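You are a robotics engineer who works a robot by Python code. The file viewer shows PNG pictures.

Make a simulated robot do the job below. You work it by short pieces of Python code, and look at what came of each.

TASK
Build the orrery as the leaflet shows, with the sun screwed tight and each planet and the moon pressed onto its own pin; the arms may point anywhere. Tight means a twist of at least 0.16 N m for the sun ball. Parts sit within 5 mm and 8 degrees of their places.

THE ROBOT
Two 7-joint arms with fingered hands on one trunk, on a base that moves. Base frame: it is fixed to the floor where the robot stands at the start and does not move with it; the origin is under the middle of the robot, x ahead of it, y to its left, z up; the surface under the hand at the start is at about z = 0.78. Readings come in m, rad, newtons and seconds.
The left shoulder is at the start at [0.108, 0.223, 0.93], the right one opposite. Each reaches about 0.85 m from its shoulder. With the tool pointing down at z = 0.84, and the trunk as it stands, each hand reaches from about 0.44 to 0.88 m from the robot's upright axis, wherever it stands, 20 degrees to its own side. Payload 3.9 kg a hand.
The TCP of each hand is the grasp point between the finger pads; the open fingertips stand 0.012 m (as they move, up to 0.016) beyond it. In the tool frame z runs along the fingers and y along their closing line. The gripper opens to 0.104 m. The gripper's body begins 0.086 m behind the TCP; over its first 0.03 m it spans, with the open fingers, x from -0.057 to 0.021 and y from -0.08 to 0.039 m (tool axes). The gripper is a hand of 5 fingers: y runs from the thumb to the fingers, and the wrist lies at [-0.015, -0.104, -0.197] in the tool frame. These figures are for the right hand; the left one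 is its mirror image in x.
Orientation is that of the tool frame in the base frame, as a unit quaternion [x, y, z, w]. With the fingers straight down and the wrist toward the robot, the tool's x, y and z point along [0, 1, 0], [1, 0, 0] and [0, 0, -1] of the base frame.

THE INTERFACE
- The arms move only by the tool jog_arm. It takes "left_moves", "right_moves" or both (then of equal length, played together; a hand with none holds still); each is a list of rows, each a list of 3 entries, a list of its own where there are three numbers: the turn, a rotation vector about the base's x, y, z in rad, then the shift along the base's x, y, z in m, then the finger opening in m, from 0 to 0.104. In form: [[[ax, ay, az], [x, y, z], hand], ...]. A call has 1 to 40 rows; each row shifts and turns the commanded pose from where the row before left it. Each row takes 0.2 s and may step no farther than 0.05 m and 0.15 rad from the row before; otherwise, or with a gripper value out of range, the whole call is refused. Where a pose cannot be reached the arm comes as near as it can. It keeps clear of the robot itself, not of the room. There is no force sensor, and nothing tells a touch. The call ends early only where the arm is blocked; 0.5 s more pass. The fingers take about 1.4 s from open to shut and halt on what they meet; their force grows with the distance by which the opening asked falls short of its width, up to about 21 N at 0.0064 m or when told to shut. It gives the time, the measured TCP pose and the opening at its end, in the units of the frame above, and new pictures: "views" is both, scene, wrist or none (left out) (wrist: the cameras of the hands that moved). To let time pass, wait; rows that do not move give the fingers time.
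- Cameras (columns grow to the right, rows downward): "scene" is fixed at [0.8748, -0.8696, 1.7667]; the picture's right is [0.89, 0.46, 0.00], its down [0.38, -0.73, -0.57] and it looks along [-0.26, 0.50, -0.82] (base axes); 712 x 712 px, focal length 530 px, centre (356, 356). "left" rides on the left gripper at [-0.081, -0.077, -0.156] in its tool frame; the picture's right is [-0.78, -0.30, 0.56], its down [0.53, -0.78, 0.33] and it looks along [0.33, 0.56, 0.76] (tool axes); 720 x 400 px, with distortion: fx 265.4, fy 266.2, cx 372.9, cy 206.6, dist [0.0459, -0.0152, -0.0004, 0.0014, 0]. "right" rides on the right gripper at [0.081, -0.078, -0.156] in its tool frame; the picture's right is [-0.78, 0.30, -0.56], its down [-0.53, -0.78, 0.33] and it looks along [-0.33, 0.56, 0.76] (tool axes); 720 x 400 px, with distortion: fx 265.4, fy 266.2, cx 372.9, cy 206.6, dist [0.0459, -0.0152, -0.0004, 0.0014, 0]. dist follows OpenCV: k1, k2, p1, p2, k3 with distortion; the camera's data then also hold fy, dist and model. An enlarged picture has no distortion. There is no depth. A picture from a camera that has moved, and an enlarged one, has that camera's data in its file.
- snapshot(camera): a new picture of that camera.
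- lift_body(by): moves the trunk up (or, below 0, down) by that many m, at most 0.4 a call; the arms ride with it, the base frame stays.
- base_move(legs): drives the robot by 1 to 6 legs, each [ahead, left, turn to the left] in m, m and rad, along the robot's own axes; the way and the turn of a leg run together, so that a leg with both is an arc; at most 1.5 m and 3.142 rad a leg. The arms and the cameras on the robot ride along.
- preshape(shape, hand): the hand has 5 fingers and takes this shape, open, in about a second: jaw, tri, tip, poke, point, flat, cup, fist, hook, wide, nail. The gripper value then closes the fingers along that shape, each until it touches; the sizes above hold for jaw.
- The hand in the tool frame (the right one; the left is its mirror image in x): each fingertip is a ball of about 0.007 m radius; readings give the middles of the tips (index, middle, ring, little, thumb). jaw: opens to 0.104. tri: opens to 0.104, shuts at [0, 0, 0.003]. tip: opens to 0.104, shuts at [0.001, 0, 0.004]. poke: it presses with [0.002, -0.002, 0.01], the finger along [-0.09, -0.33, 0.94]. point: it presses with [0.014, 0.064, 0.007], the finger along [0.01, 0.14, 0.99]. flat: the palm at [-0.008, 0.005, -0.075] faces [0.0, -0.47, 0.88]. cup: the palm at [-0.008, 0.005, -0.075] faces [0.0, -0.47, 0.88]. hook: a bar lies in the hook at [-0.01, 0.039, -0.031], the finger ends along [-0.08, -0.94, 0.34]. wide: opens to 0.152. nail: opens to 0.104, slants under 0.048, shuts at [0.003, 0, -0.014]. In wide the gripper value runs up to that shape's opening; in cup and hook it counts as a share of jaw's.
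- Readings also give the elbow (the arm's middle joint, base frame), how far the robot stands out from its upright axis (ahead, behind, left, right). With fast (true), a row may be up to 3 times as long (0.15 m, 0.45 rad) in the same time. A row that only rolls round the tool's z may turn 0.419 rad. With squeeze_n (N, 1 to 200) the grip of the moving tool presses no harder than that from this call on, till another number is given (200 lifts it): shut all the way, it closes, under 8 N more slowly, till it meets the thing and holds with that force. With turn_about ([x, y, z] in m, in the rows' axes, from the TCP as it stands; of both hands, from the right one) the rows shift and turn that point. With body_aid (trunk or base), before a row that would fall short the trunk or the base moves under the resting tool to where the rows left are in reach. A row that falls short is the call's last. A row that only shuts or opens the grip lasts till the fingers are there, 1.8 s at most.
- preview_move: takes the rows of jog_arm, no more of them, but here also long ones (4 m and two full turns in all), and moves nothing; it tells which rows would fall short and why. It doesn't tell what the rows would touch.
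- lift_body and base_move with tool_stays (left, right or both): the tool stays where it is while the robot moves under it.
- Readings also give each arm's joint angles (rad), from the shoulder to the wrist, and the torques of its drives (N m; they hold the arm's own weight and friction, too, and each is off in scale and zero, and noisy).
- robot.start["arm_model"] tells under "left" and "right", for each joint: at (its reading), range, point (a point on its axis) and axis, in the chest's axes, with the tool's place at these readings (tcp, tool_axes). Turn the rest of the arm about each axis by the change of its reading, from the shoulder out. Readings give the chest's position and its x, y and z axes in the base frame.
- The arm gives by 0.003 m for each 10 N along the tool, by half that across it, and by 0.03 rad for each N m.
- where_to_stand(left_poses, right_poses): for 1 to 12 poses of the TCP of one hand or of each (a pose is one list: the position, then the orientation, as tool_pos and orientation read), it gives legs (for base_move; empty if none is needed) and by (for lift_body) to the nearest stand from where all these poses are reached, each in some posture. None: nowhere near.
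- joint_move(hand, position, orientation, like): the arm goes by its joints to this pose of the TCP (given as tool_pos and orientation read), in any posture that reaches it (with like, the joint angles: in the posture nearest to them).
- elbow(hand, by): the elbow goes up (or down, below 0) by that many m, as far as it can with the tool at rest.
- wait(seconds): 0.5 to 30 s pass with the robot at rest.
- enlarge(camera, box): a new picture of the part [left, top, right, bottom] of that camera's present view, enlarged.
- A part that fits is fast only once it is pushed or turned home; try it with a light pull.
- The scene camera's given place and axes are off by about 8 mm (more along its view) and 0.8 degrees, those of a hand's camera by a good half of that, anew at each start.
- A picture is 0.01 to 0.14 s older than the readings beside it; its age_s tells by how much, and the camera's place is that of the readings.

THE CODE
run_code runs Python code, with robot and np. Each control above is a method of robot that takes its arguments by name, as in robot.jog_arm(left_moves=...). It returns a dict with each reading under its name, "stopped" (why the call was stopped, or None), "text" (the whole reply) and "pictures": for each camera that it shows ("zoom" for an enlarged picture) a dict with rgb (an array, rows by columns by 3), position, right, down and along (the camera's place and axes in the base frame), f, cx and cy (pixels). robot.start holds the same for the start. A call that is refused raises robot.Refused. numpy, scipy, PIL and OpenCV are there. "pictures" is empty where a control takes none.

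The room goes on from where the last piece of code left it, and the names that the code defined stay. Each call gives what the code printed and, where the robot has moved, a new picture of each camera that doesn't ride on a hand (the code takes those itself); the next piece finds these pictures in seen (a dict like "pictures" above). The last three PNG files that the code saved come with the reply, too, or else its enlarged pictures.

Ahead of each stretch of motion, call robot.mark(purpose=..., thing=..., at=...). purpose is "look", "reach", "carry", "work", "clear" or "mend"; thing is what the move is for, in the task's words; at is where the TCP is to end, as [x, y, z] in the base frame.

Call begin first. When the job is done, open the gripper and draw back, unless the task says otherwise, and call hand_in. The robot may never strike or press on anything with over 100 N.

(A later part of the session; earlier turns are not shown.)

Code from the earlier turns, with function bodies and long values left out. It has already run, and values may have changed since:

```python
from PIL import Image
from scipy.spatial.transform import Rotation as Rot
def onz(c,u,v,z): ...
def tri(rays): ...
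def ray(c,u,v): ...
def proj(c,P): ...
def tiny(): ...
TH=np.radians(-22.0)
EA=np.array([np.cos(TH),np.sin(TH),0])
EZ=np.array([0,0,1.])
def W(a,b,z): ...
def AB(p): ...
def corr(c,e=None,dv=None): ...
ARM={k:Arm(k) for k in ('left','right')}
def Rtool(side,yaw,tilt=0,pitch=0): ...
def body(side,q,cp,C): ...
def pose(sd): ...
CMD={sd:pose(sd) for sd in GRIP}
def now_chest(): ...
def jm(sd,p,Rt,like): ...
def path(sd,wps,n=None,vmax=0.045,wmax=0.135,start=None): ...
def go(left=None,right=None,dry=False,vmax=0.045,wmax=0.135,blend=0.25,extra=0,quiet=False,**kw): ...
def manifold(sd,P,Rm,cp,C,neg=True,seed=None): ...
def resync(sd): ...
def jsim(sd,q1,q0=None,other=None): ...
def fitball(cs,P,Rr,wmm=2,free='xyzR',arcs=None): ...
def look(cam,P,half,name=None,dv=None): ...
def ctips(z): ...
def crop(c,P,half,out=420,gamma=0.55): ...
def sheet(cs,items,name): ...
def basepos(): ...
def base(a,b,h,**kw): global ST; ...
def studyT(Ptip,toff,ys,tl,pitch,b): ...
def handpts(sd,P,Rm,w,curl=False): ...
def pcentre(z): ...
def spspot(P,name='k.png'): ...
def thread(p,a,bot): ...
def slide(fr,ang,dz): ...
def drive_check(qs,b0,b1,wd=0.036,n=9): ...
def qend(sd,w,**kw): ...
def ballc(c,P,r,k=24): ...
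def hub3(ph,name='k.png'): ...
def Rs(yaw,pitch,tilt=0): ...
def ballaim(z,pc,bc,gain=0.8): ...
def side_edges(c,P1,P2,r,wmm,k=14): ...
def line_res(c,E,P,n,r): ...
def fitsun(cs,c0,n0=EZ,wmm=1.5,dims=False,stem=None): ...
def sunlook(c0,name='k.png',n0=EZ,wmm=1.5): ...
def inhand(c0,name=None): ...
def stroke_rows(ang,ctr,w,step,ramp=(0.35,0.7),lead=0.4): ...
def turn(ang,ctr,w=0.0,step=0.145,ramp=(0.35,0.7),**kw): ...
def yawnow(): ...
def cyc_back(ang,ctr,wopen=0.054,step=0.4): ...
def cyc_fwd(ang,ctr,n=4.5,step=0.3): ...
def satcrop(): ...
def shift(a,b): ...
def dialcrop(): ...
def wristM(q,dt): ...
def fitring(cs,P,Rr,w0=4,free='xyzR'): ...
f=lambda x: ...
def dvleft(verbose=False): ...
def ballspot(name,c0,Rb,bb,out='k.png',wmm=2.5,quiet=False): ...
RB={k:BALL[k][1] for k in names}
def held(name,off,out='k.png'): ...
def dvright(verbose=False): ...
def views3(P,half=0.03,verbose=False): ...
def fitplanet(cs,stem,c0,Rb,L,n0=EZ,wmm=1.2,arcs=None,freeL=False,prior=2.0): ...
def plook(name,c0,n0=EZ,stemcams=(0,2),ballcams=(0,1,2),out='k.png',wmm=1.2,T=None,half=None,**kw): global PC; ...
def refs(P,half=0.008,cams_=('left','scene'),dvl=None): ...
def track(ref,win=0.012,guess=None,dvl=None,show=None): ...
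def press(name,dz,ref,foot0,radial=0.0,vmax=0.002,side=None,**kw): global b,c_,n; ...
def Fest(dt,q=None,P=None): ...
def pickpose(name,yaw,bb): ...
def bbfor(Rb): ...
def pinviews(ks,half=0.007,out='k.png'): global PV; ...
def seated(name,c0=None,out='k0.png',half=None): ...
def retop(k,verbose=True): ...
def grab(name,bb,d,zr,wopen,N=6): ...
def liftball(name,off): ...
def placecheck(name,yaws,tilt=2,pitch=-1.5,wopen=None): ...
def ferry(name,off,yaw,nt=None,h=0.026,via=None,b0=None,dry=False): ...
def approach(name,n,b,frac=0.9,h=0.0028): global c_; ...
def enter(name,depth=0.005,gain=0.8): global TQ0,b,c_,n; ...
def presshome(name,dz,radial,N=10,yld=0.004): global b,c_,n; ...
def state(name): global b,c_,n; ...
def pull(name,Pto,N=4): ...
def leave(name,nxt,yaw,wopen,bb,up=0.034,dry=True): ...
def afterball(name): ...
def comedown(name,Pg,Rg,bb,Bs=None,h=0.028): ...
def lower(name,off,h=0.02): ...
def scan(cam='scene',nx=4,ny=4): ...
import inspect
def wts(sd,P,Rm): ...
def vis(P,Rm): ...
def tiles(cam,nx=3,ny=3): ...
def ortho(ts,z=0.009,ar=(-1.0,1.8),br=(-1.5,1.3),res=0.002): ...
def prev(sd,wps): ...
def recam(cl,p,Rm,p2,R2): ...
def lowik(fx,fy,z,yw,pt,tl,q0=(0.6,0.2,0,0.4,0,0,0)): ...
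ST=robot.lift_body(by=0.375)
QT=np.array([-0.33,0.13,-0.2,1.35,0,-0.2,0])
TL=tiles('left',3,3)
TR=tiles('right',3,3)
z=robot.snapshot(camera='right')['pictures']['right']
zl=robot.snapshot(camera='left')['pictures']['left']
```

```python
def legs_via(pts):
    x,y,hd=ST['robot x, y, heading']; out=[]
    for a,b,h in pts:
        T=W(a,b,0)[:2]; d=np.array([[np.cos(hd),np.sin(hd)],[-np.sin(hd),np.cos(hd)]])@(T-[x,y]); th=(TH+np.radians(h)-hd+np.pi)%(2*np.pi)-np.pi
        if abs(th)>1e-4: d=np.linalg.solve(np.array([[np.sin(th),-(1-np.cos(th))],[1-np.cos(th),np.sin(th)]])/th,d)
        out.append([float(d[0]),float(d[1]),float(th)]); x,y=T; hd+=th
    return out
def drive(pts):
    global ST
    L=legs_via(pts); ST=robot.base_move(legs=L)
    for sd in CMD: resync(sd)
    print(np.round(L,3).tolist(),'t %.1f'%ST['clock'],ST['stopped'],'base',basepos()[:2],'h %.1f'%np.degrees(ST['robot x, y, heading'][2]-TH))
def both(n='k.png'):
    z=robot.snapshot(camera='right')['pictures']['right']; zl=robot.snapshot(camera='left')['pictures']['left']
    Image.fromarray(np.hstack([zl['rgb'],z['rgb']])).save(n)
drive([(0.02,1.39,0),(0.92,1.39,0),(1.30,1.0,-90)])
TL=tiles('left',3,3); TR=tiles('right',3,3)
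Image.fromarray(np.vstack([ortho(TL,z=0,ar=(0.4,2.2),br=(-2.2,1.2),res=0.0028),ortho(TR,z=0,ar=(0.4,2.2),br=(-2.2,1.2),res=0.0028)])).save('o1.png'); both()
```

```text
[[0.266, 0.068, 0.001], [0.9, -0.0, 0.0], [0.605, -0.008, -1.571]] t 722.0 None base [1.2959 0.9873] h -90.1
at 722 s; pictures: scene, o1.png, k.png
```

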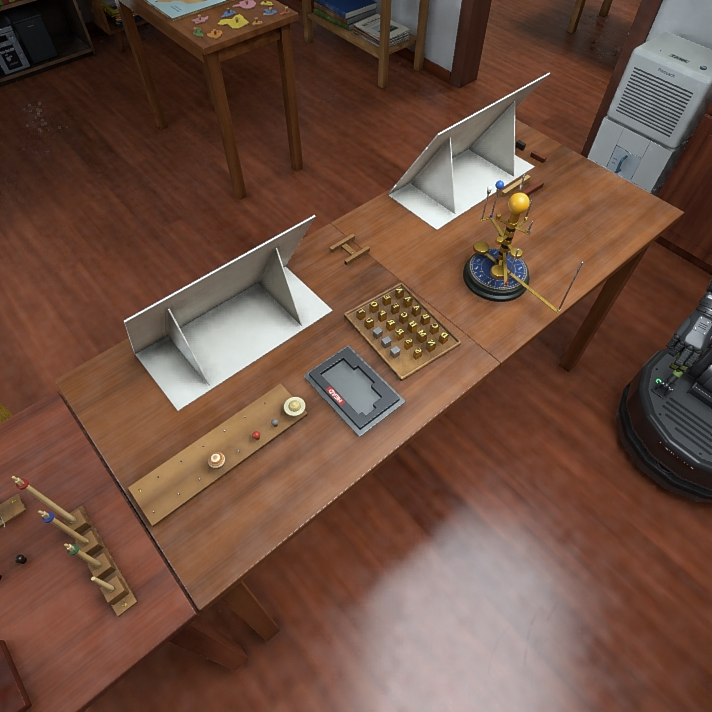

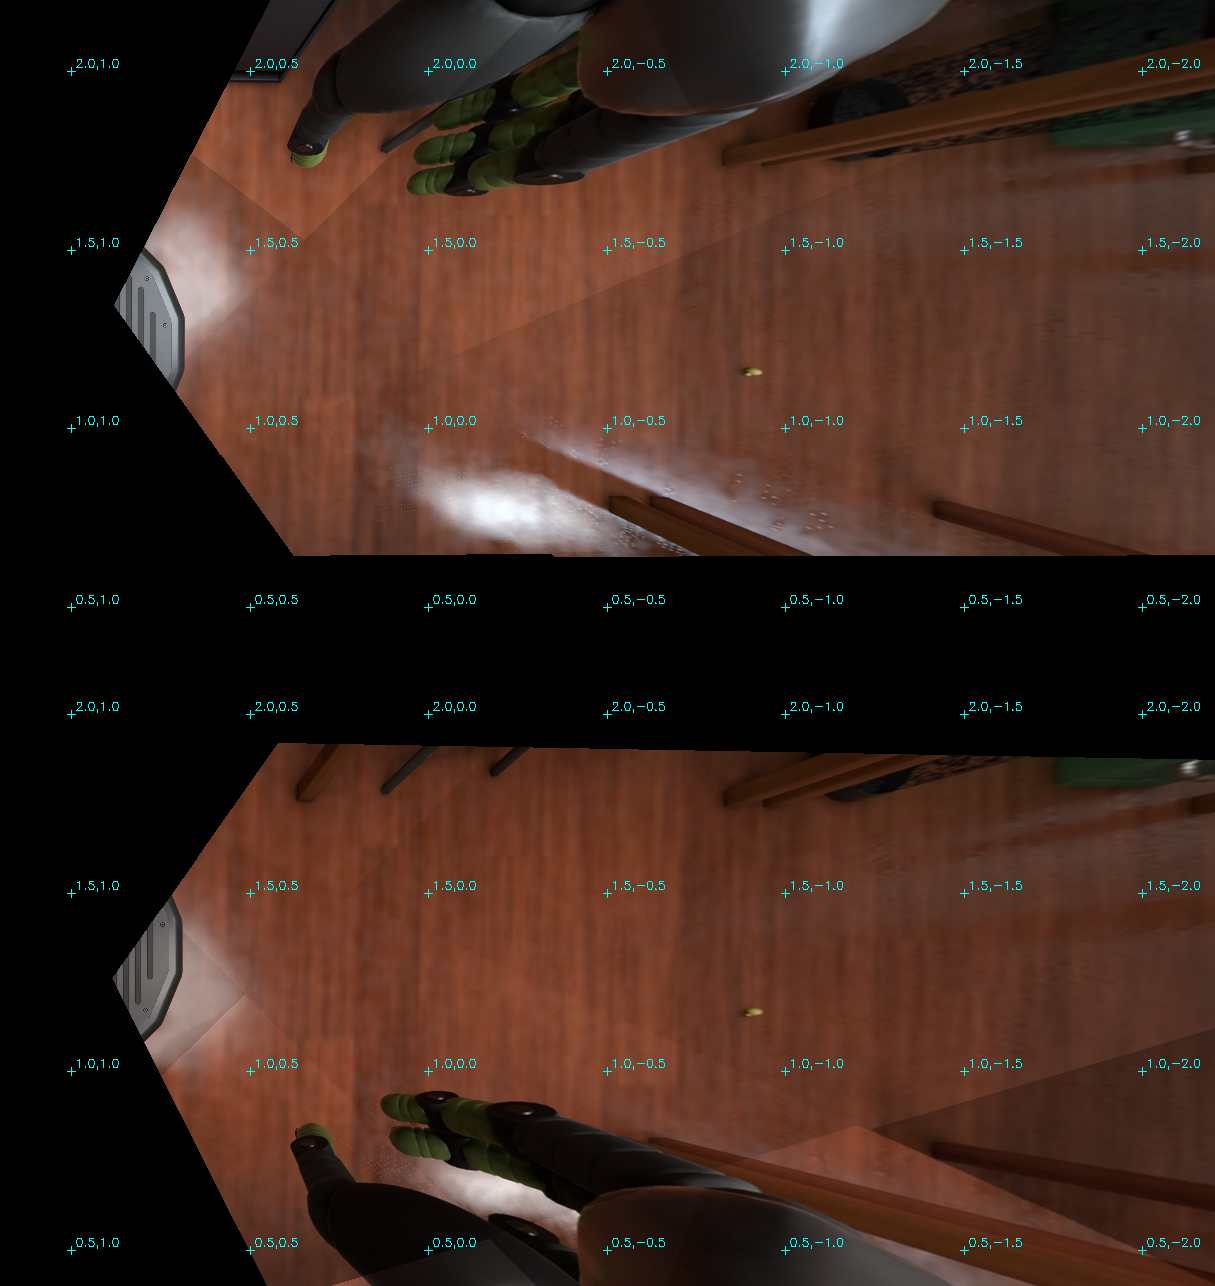

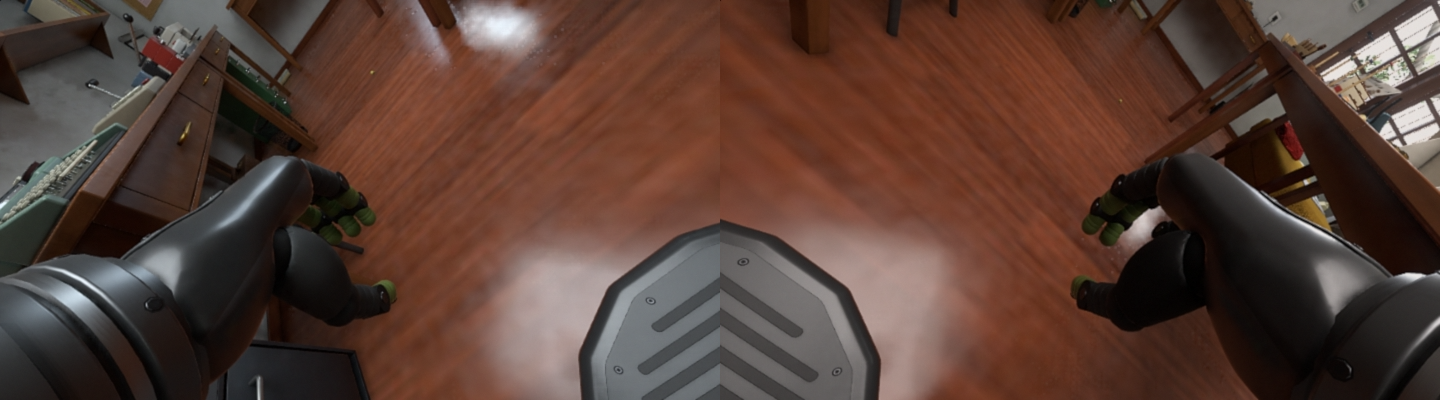

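```python
drive([(1.29,-0.12,-90)])
VB=W(1.16,-0.888,0.0095)
a=look('left',VB,0.03); b_=look('right',VB,0.03)
Image.fromarray(np.hstack([a['rgb'],b_['rgb']])).save('k.png')
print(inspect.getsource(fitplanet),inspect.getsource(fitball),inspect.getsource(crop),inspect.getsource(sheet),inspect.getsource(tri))
```

```text
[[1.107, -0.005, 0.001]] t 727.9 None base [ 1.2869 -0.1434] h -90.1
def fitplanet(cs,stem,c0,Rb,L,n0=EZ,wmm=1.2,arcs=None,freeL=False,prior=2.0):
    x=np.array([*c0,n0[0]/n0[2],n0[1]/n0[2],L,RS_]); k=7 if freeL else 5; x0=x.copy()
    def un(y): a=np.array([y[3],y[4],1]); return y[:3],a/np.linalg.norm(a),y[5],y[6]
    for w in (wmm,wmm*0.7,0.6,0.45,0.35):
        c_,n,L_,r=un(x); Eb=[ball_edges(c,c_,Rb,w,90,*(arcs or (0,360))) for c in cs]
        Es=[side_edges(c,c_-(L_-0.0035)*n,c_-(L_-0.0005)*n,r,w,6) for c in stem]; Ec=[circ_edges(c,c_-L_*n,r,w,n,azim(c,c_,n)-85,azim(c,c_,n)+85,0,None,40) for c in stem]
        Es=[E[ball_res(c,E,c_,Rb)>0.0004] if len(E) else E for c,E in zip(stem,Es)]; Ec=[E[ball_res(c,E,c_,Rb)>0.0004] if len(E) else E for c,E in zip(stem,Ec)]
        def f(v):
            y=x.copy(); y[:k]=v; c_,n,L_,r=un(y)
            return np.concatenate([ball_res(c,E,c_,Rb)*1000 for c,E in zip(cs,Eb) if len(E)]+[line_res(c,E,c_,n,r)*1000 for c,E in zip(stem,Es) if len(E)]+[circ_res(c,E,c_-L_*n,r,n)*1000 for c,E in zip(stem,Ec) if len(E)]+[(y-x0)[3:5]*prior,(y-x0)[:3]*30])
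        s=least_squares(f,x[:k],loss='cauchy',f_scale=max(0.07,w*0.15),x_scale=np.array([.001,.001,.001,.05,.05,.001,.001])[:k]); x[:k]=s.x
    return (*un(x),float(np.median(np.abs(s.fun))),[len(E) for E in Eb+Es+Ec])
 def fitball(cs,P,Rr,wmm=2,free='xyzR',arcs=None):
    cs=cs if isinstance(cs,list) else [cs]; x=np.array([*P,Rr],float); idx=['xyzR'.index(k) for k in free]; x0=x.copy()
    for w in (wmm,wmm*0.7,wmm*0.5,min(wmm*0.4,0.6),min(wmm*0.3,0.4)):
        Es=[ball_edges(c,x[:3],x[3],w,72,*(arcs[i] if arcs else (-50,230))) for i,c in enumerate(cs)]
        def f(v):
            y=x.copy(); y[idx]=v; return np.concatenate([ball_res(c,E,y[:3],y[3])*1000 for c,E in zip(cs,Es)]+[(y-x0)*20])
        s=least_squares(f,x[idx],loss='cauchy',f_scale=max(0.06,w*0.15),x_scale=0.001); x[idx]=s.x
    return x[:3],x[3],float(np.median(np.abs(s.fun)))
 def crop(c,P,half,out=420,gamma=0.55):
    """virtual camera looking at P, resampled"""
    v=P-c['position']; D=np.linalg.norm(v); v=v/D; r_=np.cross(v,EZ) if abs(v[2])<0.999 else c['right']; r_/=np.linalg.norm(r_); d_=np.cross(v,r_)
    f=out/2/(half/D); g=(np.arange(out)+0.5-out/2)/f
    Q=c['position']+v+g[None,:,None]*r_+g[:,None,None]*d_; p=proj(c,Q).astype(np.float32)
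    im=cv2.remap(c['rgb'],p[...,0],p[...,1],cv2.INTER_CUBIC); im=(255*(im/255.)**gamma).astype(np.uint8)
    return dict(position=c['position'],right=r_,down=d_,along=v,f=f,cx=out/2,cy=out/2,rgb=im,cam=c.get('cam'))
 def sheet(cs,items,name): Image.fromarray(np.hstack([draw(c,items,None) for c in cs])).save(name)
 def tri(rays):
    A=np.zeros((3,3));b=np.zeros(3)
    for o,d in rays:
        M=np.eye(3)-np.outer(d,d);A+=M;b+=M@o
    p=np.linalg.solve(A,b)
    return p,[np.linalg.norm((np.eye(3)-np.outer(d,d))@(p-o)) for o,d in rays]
at 728 s; pictures: scene, k.png
```

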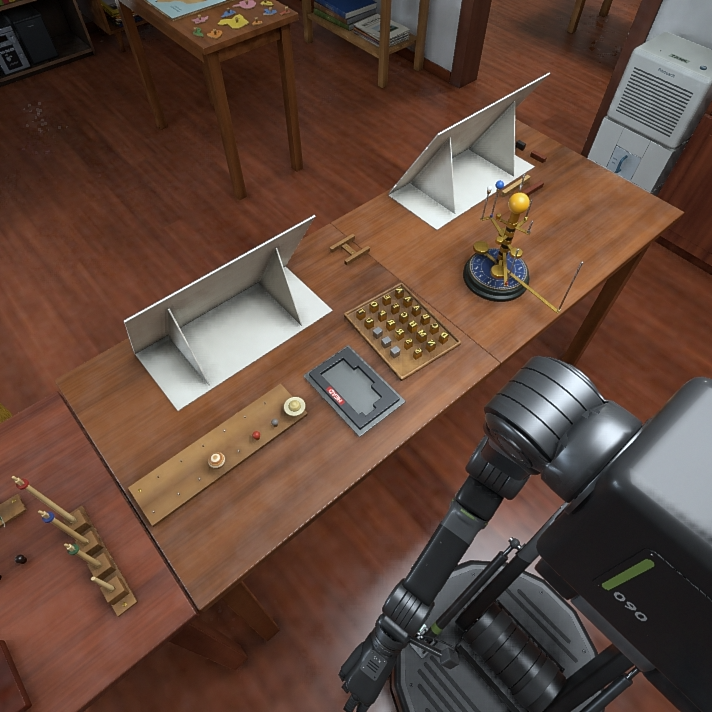

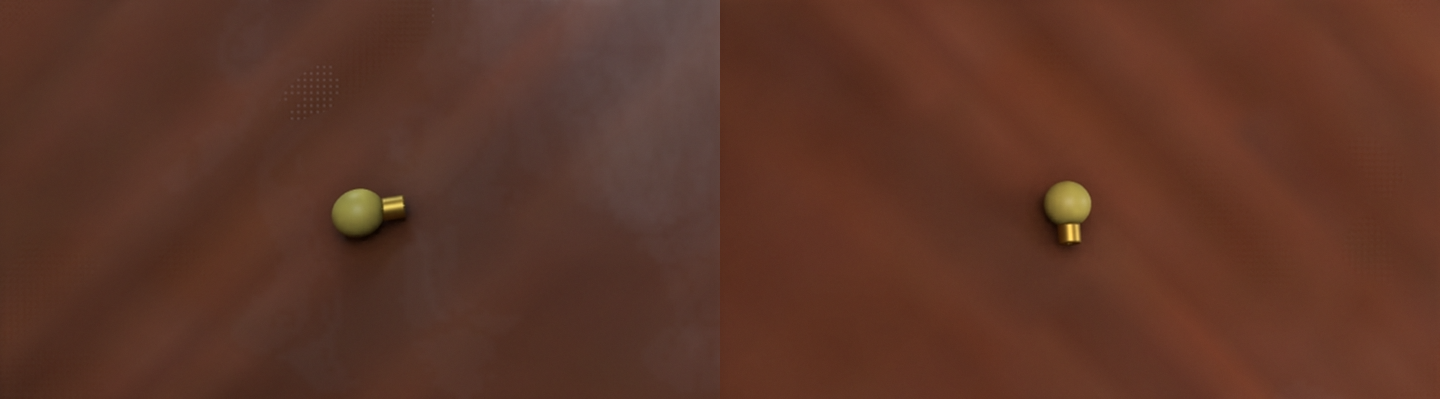

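```python
for c,(u,v),(u2,v2) in ((a,(357,213),(403,207)),(b_,(348,204),(350,240))):
    p1=onz(c,u,v,0.0095); p2=onz(c,u2,v2,0.0042); d=AB(p2-p1); print(AB(p1),np.degrees(np.arctan2(d[1],d[0])).round(1),np.linalg.norm(d).round(4))
VB,e=tri([ray(a,357,213),ray(b_,348,204)]); print(AB(VB),e)
VB=(onz(a,357,213,0.0095)+onz(b_,348,204,0.0095))/2
for fx,fy in [(0.30,-0.33),(0.28,-0.35),(0.29,-0.34),(0.26,-0.37),(0.32,-0.30)]:
    for yw in (-75,-65,-55,-45):
        q,ok,d,wr=lowik(fx,fy,0.011,yw,2,0); print((fx,fy),yw,ok,'%.4f'%d,'wrist r %.3f'%np.hypot(*wr[:2]),q.round(2))
tiny()
```

```text
[ 1.1659 -0.8862  0.0095] 141.5 0.0164
[ 1.1634 -0.8852  0.0095] 142.6 0.0149
[ 1.1633 -0.8923  0.0013] [np.float64(0.00042408425151579536), np.float64(0.0004240842515159939)]
(0.3, -0.33) -75 True 0.6274 wrist r 0.354 [ 0.72 -0.14  1.63  0.36 -0.1   0.37 -0.27]
(0.3, -0.33) -65 True 0.6253 wrist r 0.349 [ 0.65 -0.15  1.39  0.41 -0.1   0.31 -0.2 ]
(0.3, -0.33) -55 True 0.6240 wrist r 0.348 [ 0.57 -0.13  1.13  0.44 -0.09  0.27 -0.11]
(0.3, -0.33) -45 True 0.6235 wrist r 0.350 [ 0.5  -0.08  0.83  0.45 -0.02  0.24 -0.03]
(0.28, -0.35) -75 True 0.6252 wrist r 0.354 [ 0.67 -0.14  1.56  0.41 -0.08  0.31 -0.21]
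(0.28, -0.35) -65 True 0.6238 wrist r 0.350 [ 0.59 -0.13  1.29  0.44 -0.05  0.27 -0.13]
(0.28, -0.35) -55 True 0.6232 wrist r 0.351 [ 0.51 -0.1   1.02  0.45 -0.03  0.25 -0.04]
(0.28, -0.35) -45 True 0.6236 wrist r 0.354 [ 0.45 -0.03  0.73  0.45  0.02  0.24  0.04]
(0.29, -0.34) -75 True 0.6261 wrist r 0.354 [ 0.69 -0.14  1.6   0.39 -0.09  0.34 -0.24]
(0.29, -0.34) -65 True 0.6244 wrist r 0.350 [ 0.62 -0.14  1.34  0.43 -0.08  0.29 -0.16]
(0.29, -0.34) -55 True 0.6234 wrist r 0.349 [ 0.54 -0.12  1.08  0.45 -0.06  0.25 -0.07]
(0.29, -0.34) -45 True 0.6234 wrist r 0.352 [ 0.47 -0.06  0.78  0.45 -0.    0.24  0.  ]
(0.26, -0.37) -75 True 0.6242 wrist r 0.356 [ 0.62 -0.12  1.47  0.43 -0.05  0.27 -0.15]
(0.26, -0.37) -65 True 0.6236 wrist r 0.354 [ 0.54 -0.09  1.2   0.45 -0.02  0.25 -0.06]
(0.26, -0.37) -55 True 0.6238 wrist r 0.355 [ 0.47 -0.05  0.91  0.44  0.03  0.24  0.03]
(0.26, -0.37) -45 True 0.6249 wrist r 0.361 [0.42 0.02 0.64 0.42 0.04 0.26 0.13]
(0.32, -0.3) -75 True 0.6310 wrist r 0.350 [ 0.75 -0.12  1.72  0.21 -0.14  0.5  -0.34]
(0.32, -0.3) -65 True 0.6280 wrist r 0.344 [ 0.7  -0.17  1.52  0.34 -0.17  0.39 -0.26]
(0.32, -0.3) -55 True 0.6258 wrist r 0.341 [ 0.63 -0.17  1.25  0.4  -0.13  0.32 -0.2 ]
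(0.32, -0.3) -45 True 0.6243 wrist r 0.341 [ 0.56 -0.14  0.97  0.43 -0.1   0.27 -0.12]
at 728 s; pictures: t.png
```

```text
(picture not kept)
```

```python
def lift(by):
    global ST
    ST=robot.lift_body(by=by)
    for sd in CMD: resync(sd)
    print('t %.1f'%ST['clock'],ST['stopped'],ST['trunk travel left (down, up)'],'chest',AB(ST['chest position']).round(3),'out',ST['stands out'])
    for sd in CMD: print(sd,AB(CMD[sd][0]).round(3),'el',AB(ST[sd+'_elbow']).round(3),np.round(ST[sd+'_joint angles'],2))
robot.mark(purpose='mend',thing='Venus (pick it up from the floor)',at=(VB+0.003*EZ).tolist())
lift(-0.2)
if max(ST['stands out'][2:])<0.345: lift(ST['trunk travel left (down, up)'][0])
both()
```

```text
t 731.0 None [-0.178, 0.214] chest [ 1.289 -0.157  1.06 ] out [0.349, 0.425, 0.319, 0.317]
left [ 1.469 -0.431  0.393] el [ 1.552 -0.067  0.758] [-0.32  0.13 -0.17  1.48 -0.01 -0.17 -0.02]
right [ 1.108 -0.434  0.388] el [ 1.032 -0.073  0.754] [-0.3   0.12 -0.17  1.45 -0.   -0.17 -0.04]
t 733.7 None [0.0, 0.391] chest [ 1.288 -0.261  0.846] out [0.378, 0.467, 0.315, 0.315]
left [ 1.469 -0.432  0.214] el [ 1.547 -0.072  0.588] [-0.27  0.12 -0.13  1.76 -0.06 -0.14 -0.03]
right [ 1.108 -0.435  0.21 ] el [ 1.028 -0.078  0.586] [-0.26  0.12 -0.13  1.74 -0.06 -0.14 -0.03]
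at 734 s; pictures: scene, k.png
```

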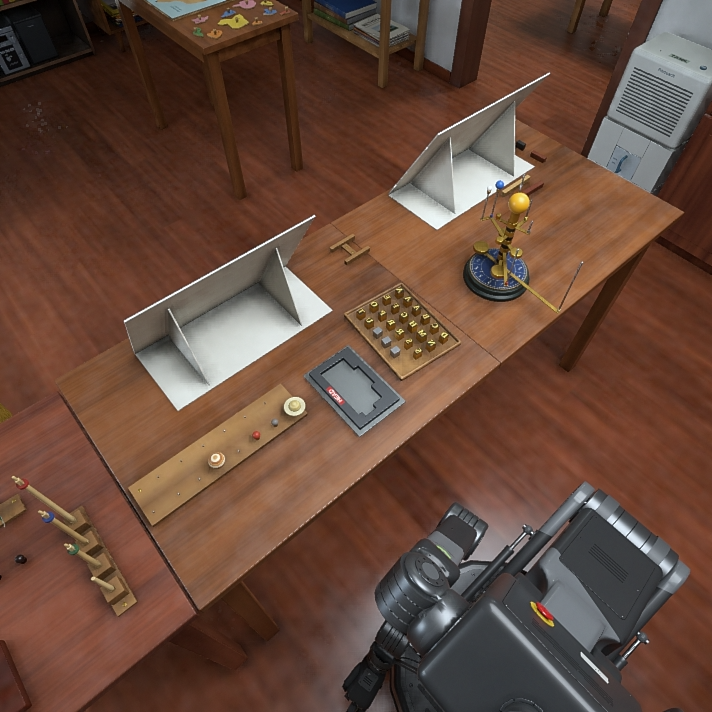

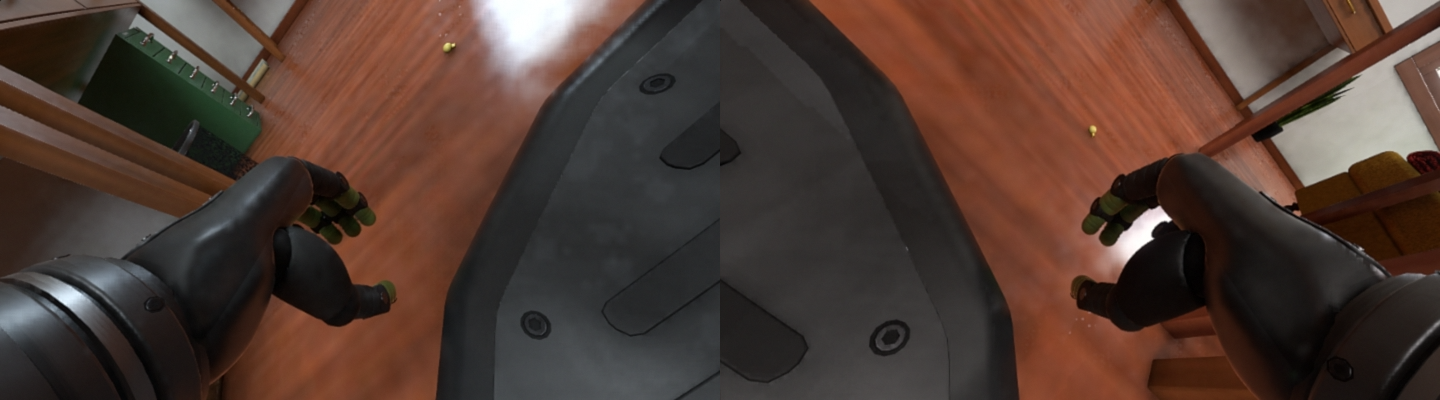

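```python
def rframe():
    x,y,hd=ST['robot x, y, heading']; return np.array([x,y,0]),Rot.from_rotvec(EZ*hd).as_matrix(),np.degrees(hd-TH)
o,Rb_,hy=rframe(); cp,C=now_chest(); LOWC=(Rb_.T@(cp-o),Rb_.T@C); cpl,Cl=LOWC; print(LOWC)
for fx,fy in [(0.32,-0.30),(0.30,-0.33),(0.29,-0.34),(0.31,-0.34),(0.27,-0.36),(0.29,-0.37),(0.25,-0.39),(0.33,-0.32),(0.31,-0.36)]:
    for yw in (-58,-45):
        R_=Rs(hy+yw,2); t=prev('right',[(o+Rb_@[fx,fy,0.19],R_,0.032),(o+Rb_@[fx,fy,0.05],R_,0.032),(o+Rb_@[fx,fy,0.02],R_,0.032),(o+Rb_@[fx,fy,0.013],R_,0.032),(o+Rb_@[fx,fy,0.008],R_,0.032),(o+Rb_@[fx,fy,0.004],R_,0.032)])
        print((fx,fy),yw,'%.4f'%lowik(fx,fy,0.011,yw,2,0)[2],t.split('\n')[0][:230])
tiny()
```

```text
(array([0.1173, 0.0017, 0.8463]), array([[ 0.8613, -0.0027,  0.5081],
       [ 0.0023,  1.    ,  0.0013],
       [-0.5081,  0.0001,  0.8613]]))
(0.32, -0.3) -58 0.6249 every row is in reach
(0.32, -0.3) -45 0.6230 every row is in reach
(0.3, -0.33) -58 0.6229 every row is in reach
(0.3, -0.33) -45 0.6222 every row is in reach
(0.29, -0.34) -58 0.6223 every row is in reach
(0.29, -0.34) -45 0.6221 every row is in reach
(0.31, -0.34) -58 0.6250 every row is in reach
(0.31, -0.34) -45 0.6243 every row is in reach
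(0.27, -0.36) -58 0.6220 every row is in reach
(0.27, -0.36) -45 0.6228 every row is in reach
(0.29, -0.37) -58 0.6252 every row is in reach
(0.29, -0.37) -45 0.6258 every row is in reach
(0.25, -0.39) -58 0.6245 every row is in reach
(0.25, -0.39) -45 0.6265 every row is in reach
(0.33, -0.32) -58 0.6272 every row is in reach
(0.33, -0.32) -45 0.6255 every row is in reach
(0.31, -0.36) -58 0.6268 every row is in reach
(0.31, -0.36) -45 0.6266 every row is in reach
at 734 s; pictures: scene, t.png
```

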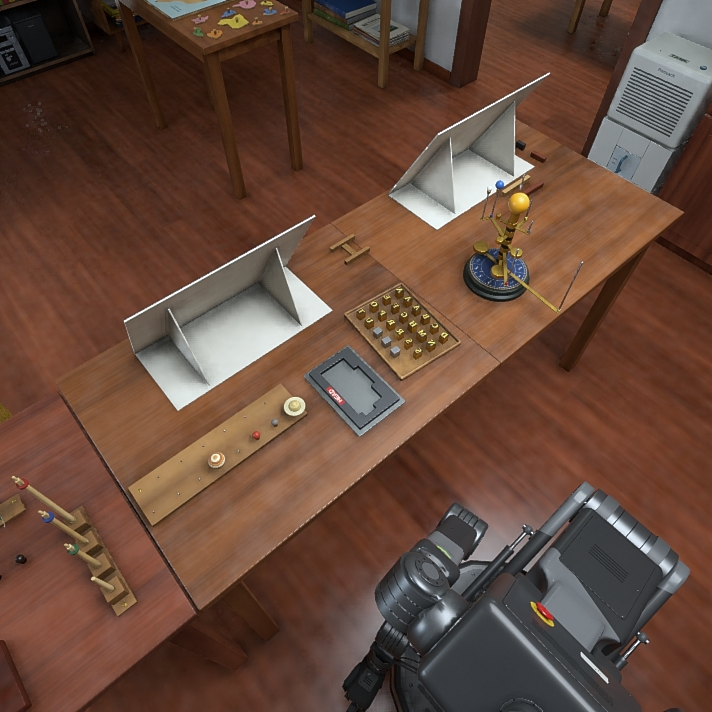

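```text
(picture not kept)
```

```python
drive([(1.324,-0.47,-66)])
o,Rb_,hy=rframe(); print(Rb_.T@(VB-o))
bbV=np.array([-0.0008,0.0008,0.0028])
Rg=Rs(-118,1.5,0); Pg=VB-Rg@bbV
Pl=o+Rb_@[0.45,0.07,0.15]; Rl=Rtool('left',hy-88,0,-5)
wr=[(Pg+0.14*EZ,Rg,0.034),(Pg+0.04*EZ,Rg,0.034)]; wl=[((CMD['left'][0]+Pl)/2+Rb_@[0.03,0.02,0.02],Rtool('left',hy-45,0,-3),0.045),(Pl,Rl,0.045)]
print(prev('right',wr+[(Pg-0.004*EZ,Rg,0.034)]).split('\n')[0]); print(prev('left',wl).split('\n')[0], AB(Pl))
tiny()
```

```text
[[0.33, -0.031, 0.421]] t 736.1 None base [ 1.3241 -0.4632] h -65.9
[ 0.3208 -0.3178  0.0095]
every row is in reach
every row is in reach [ 1.5715 -0.8456  0.15  ]
at 736 s; pictures: scene, t.png
```

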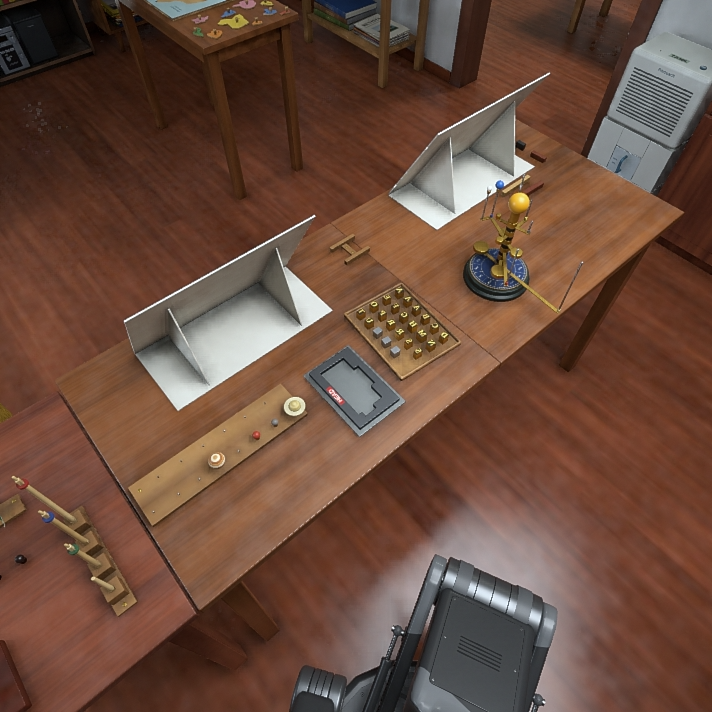

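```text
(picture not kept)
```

```python
Pl=o+Rb_@[0.46,-0.03,0.16]; Rl=Rtool('left',hy-85,0,-3)
wl=[(o+Rb_@[0.39,0.09,0.20],Rtool('left',hy-42,0,-3),0.045),(Pl,Rl,0.045)]
cp,C=now_chest(); q=np.array(ST['left_joint angles']); P_,Q_=path('left',wl)[1:]; mx=0
for p_,R_ in zip(P_[1:],Q_[1:].as_matrix()):
    q,ok=ARM['left'].ik(C.T@(p_-cp),C.T@R_,q); B_,r_,el=body('left',q,cp,C); mx=max(mx,(B_[3:]@EA+r_[3:]).max())
print('max a',mx,q.round(2),AB(el)); t=prev('left',wl).split('\n')[0]; print(t)
if mx<1.68 and t.startswith('every'):
    go(left=wl,right=wr,blend=0)
    a=look('left',VB+0.02*EZ,0.05); b_=look('right',VB,0.035)
    sheet([crop(a,VB+0.02*EZ,0.045,600),crop(b_,VB,0.035,600)],[ballc(b_,VB,0.0095,24),*ctips(b_)[[0,1,4]]],'k.png')
```

```text
max a 1.789292364242979 [ 1.06  0.18 -1.43  0.88  1.58 -0.46 -1.26] [ 1.6943 -0.6439  0.5455]
every row is in reach
at 736 s; pictures: scene
```

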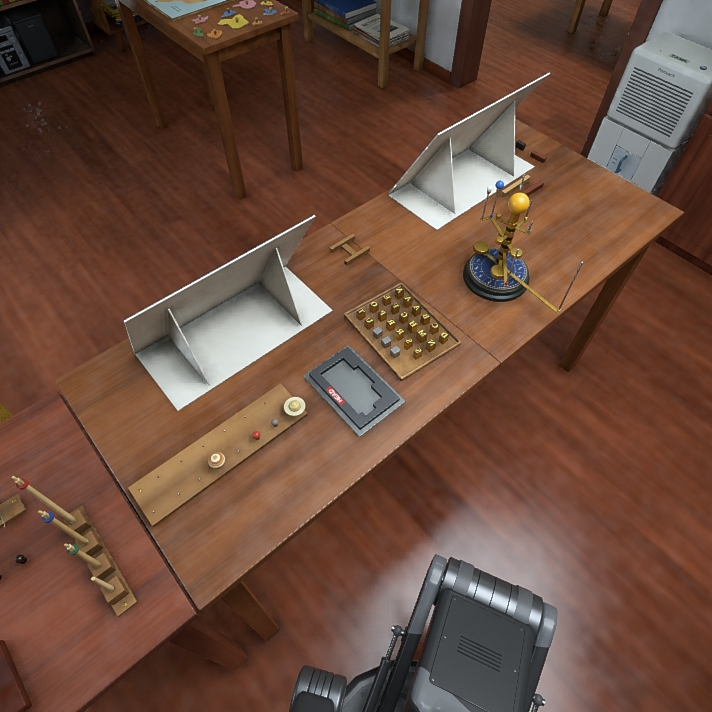

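```python
cp,C=now_chest(); q0=np.array(ST['left_joint angles']); print(q0)
for Pl_,yw,pt,tl in [((0.46,-0.03,0.14),-85,-3,0),((0.46,0.0,0.14),-70,0,0),((0.47,0.03,0.16),-60,0,-15),((0.47,0.03,0.16),-60,0,15),((0.48,0.05,0.2),-45,0,25)]:
    Pl=o+Rb_@Pl_; Rl=Rtool('left',hy+yw,tl,pt); out=[]
    for sgn in (True,False):
        out+=manifold('left',Pl,Rl,cp,C,sgn,q0)
    best=[]
    for sw,_,mg,q in out:
        if mg<0.1: continue
        mx=max(((lambda B:(B[0][3:]@EA+B[1][3:]).max())(body('left',q0+(q-q0)*s,cp,C))) for s in np.linspace(0,1,6)); best.append((round(mx,3),round(np.abs(q-q0).sum(),2),q.round(2)))
    best.sort(key=lambda x:x[0]+0.02*x[1])
    cc=recam(corr(dict(robot.snapshot(camera='left')['pictures']['left'],cam='left')),*pose('left'),Pl,Rl)
    print(Pl_,yw,pt,tl,'px',proj(cc,VB).round(),'cam',(Rb_.T@(cc['position']-o)).round(2),best[:2])
tiny()
```

```text
[-0.272  0.119 -0.131  1.754 -0.065 -0.138 -0.028]
(0.46, -0.03, 0.14) -85 -3 0 px [458.  64.] cam [0.37 0.06 0.3 ] [(np.float64(1.663), np.float64(5.56), array([ 0.74, -0.2 , -0.13,  0.73,  0.67, -0.9 , -1.74])), (np.float64(1.663), np.float64(5.6), array([ 0.74, -0.18, -0.18,  0.73,  0.7 , -0.89, -1.72]))]
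(0.46, 0.0, 0.14) -70 0 0 px [512.  19.] cam [0.35 0.05 0.3 ] [(np.float64(1.663), np.float64(4.74), array([ 0.61, -0.17, -0.14,  0.93,  0.58, -0.8 , -1.45])), (np.float64(1.663), np.float64(4.75), array([ 0.61, -0.15, -0.18,  0.93,  0.6 , -0.8 , -1.43]))]
(0.47, 0.03, 0.16) -60 0 -15 px [ 607. -102.] cam [0.32 0.04 0.29] [(np.float64(1.663), np.float64(3.26), array([ 0.5 ,  0.07, -0.55,  1.21,  0.3 , -0.48, -0.8 ])), (np.float64(1.663), np.float64(3.27), array([ 0.49,  0.06, -0.54,  1.21,  0.3 , -0.48, -0.81]))]
(0.47, 0.03, 0.16) -60 0 15 px [541.  72.] cam [0.39 0.08 0.34] [(np.float64(1.709), np.float64(4.85), array([ 0.69, -0.08, -0.12,  0.91,  0.73, -0.98, -1.23])), (np.float64(1.709), np.float64(4.85), array([ 0.69, -0.06, -0.16,  0.91,  0.76, -0.96, -1.21]))]
(0.48, 0.05, 0.2) -45 0 25 px [580. 140.] cam [0.41 0.1  0.38] [(np.float64(1.745), np.float64(4.37), array([ 0.63,  0.02, -0.15,  1.09,  0.87, -1.02, -0.9 ])), (np.float64(1.745), np.float64(4.38), array([ 0.64,  0.02, -0.16,  1.09,  0.88, -1.02, -0.89]))]
at 736 s; pictures: t.png
```

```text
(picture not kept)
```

```python
jm('left',o+Rb_@[0.46,-0.02,0.14],Rtool('left',hy-79,0,-2),[0.68,-0.15,-0.2,0.82,0.65,-0.85,-1.58])
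go(right=wr,blend=0)
a=look('left',VB+0.02*EZ,0.05); b_=look('right',VB,0.035)
sheet([crop(a,VB+0.02*EZ,0.045,600),crop(b_,VB,0.035,600)],[ballc(b_,VB,0.0095,24),*ctips(b_)[[0,1,4]]],'k.png')
```

```text
t 738.6 stopped None base [ 1.324 -0.463] h -65.9 chest [ 1.375 -0.572  0.846]
 left tcp [ 1.4926 -0.8908  0.1394] w 0.0453 elbow [ 1.61 -0.59  0.51] cl 1.110 q [ 0.72 -0.04 -0.51  0.84  0.89 -0.74 -1.44]
 right tcp [ 1.2799 -0.8032  0.2081] w 0.0286 elbow [ 1.06 -0.51  0.58] cl 0.711 q [-0.26  0.12 -0.13  1.74 -0.06 -0.14 -0.03]
t 743.1
 right [ 1.1675 -0.8832  0.0531] w 0.0332 err mm [1.7 2.3 0.8] deg [ 0.2 -0.1  0.2] el [ 1.11 -0.65  0.51] cl 0.762 q [ 0.26  0.17 -0.26  0.93 -0.95 -0.61  2.01]
at 743 s; pictures: scene, k.png
```

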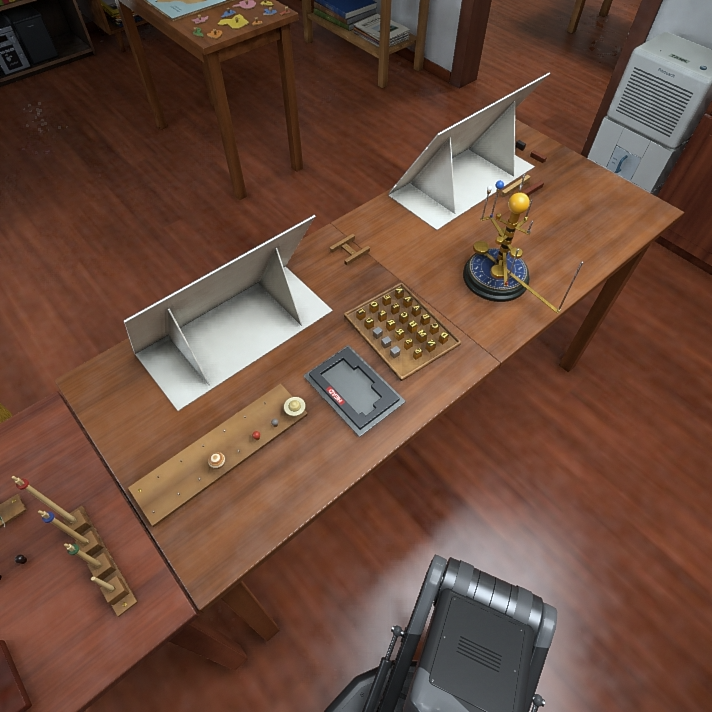

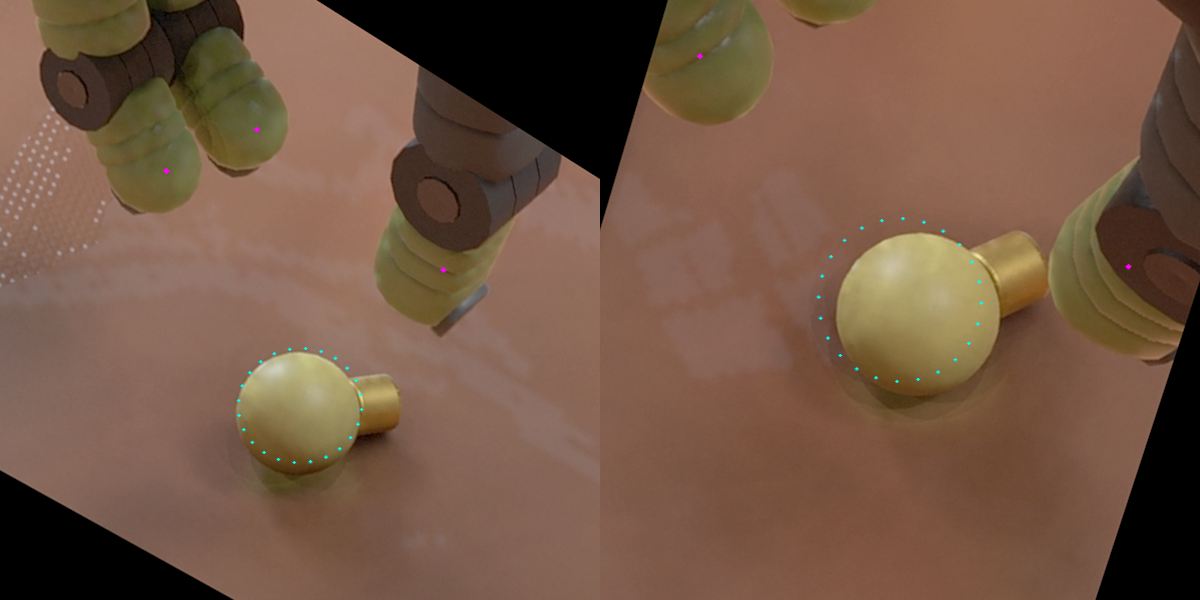

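```python
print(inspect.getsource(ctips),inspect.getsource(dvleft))
pr,Rr,e=fitball([b_],onz(crop(b_,VB,0.035,600),318,314,0.0095),0.0095,wmm=1.5,free='xy',arcs=[(0,360)]); print(AB(pr),e)
p2,R2,e2=fitball([b_],pr,0.0095,wmm=1.0,free='xyR',arcs=[(0,360)]); print(AB(p2),R2,e2)
p3,R3,e3=fitball([b_],pr,0.0095,wmm=1.0,free='xyz',arcs=[(0,360)]); print(AB(p3),R3,e3)
pl_,Rl_,el_=fitball([a],onz(crop(a,VB+0.02*EZ,0.045,600),298,413,0.0095),0.0095,wmm=1.5,free='xy',arcs=[(0,360)]); print('left',AB(pl_),el_)
cb=crop(b_,VB,0.035,600); m=onz(cb,432,270,0.0042); d=AB(m-pr); print('stem az',np.degrees(np.arctan2(d[1],d[0])),np.linalg.norm(d))
print('tool',AB(b_['tool'][0]),'cmd',AB(CMD['right'][0]),'tips',[AB(t).round(4) for t in ctips(b_)[[0,1,4]]])
print(ST['right_fingertips'],RB)
tiny()
```

```text
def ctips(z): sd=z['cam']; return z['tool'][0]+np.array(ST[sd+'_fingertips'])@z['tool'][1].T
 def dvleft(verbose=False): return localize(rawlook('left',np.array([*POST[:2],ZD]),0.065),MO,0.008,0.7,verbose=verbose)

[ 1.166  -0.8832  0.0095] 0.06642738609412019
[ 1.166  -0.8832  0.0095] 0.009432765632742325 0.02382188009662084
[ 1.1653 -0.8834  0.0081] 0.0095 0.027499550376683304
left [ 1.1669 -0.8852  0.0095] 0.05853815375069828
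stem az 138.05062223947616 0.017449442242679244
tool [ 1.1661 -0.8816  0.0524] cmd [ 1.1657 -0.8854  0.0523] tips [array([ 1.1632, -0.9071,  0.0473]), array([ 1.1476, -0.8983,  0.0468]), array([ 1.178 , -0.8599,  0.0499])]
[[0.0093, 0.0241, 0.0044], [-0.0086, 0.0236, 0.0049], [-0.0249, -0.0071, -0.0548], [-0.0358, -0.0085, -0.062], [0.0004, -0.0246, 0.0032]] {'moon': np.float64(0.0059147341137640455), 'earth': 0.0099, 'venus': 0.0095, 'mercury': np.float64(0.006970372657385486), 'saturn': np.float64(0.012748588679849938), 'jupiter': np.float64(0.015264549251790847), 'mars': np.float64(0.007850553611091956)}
at 743 s; pictures: t.png
```

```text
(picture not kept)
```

```python
VB=pr.copy(); d=VB-(b_['tool'][0]+b_['tool'][1]@bbV); print(AB(d))
P0=CMD['right'][0]; Pn=P0+d*[0.85,0.85,1]+0.003*EZ
go(right=[(Pn+0.015*EZ,Rg,0.031),(Pn,Rg,0.031)],vmax=0.012,blend=0)
def floorlook(out='k.png'):
    global a,b_
    a=look('left',VB+0.005*EZ,0.04); b_=look('right',VB,0.03)
    pr,_,e=fitball([b_],VB,0.0095,wmm=2.5,free='xy',arcs=[(0,360)]); p3,_,e3=fitball([b_],pr,0.00945,wmm=0.8,free='xyz',arcs=[(0,360)])
    T_,R_=b_['tool']; t_=ctips(b_)[[0,1,4]]
    print('ball',AB(pr),'%.2f'%e,'by size',AB(p3),'in tool mm',(R_.T@(pr-T_)*1000).round(1),'tool z %.4f'%T_[2],'tips z',(t_[:,2]*1000).round(1),'dist',(np.linalg.norm(t_-pr,axis=1)*1000).round(1))
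    sheet([crop(a,VB+0.005*EZ,0.035,640),crop(b_,VB,0.03,640)],[ballc(b_,pr,0.0095,24),*t_],out); return pr
pr=floorlook()
```

```text
[ 0.0009 -0.0013 -0.0401]
t 744.5
 right [ 1.1669 -0.8845  0.015 ] w 0.0315 err mm [ 0.4  2.1 -0.3] deg [ 0.2 -0.1 -0.1] el [ 1.15 -0.7   0.5 ] cl 0.762 q [ 0.45  0.13 -0.33  0.53 -1.22 -0.53  2.39]
ball [ 1.1667 -0.884   0.0095] 0.07 by size [ 1.1662 -0.8841  0.0088] in tool mm [ 1.  -0.4  4.7] tool z 0.0142 tips z [ 9.5  9.6 12.2] dist [24.5 25.8 23.9]
at 744 s; pictures: scene, k.png
```

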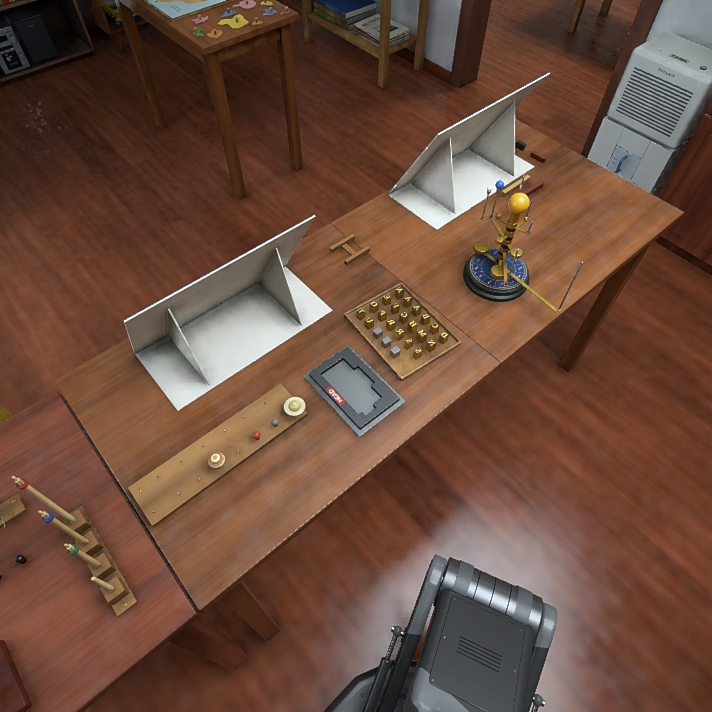

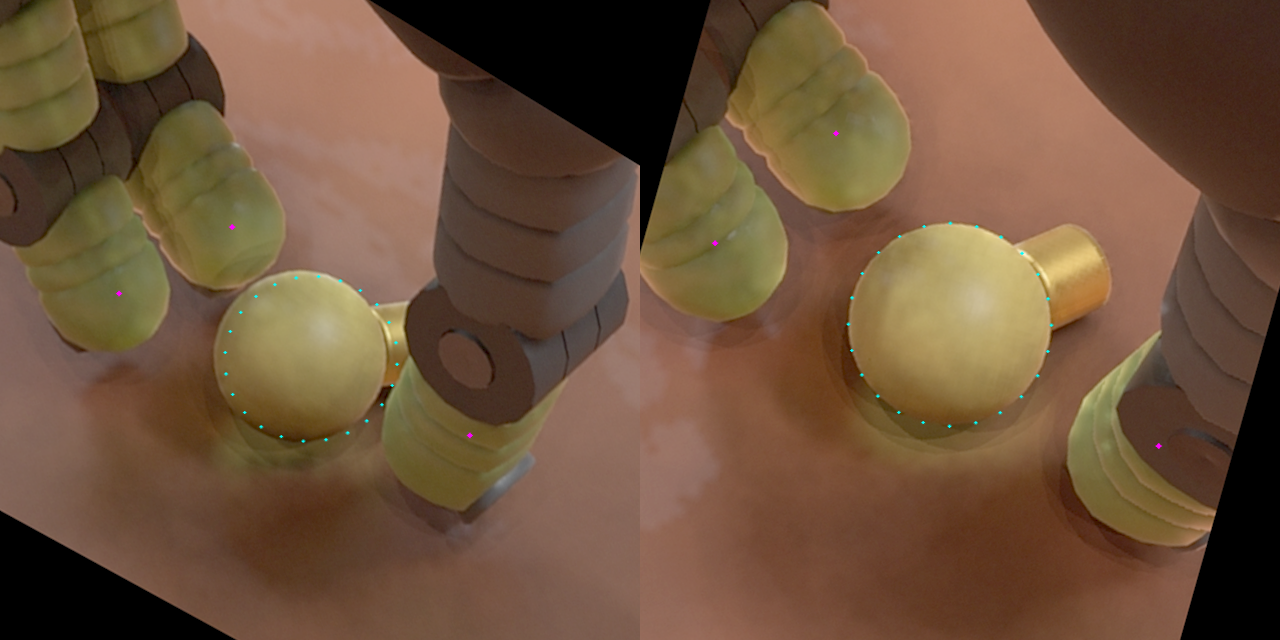

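```python
Rg=Rs(-118,-0.5,1.0); Pn=CMD['right'][0]+Rg@[0.0012,-0.0009,0]-0.0022*EZ
t=prev('right',[(Pn,Rg,0.025),(Pn-0.002*EZ,Rg,0.025)]).split('\n')[0]; print(t)
if t.startswith('every'):
    go(right=[(Pn,Rg,0.025)],blend=0); pr=floorlook('k0.png')
```

```text
every row is in reach
t 745.1
 right [ 1.1682 -0.8857  0.0129] w 0.0272 err mm [ 0.3  0.7 -0.2] deg [-0.   0.2 -0.3] el [ 1.16 -0.71  0.5 ] cl 0.760 q [ 0.48  0.11 -0.39  0.43 -1.33 -0.56  2.57]
ball [ 1.1657 -0.8844  0.0095] 0.03 by size [ 1.1663 -0.8843  0.0104] in tool mm [-1.   0.5  3.8] tool z 0.0133 tips z [ 9.5  9.7 10.8] dist [21.1 20.1 19.4]
at 745 s; pictures: scene, k0.png
```

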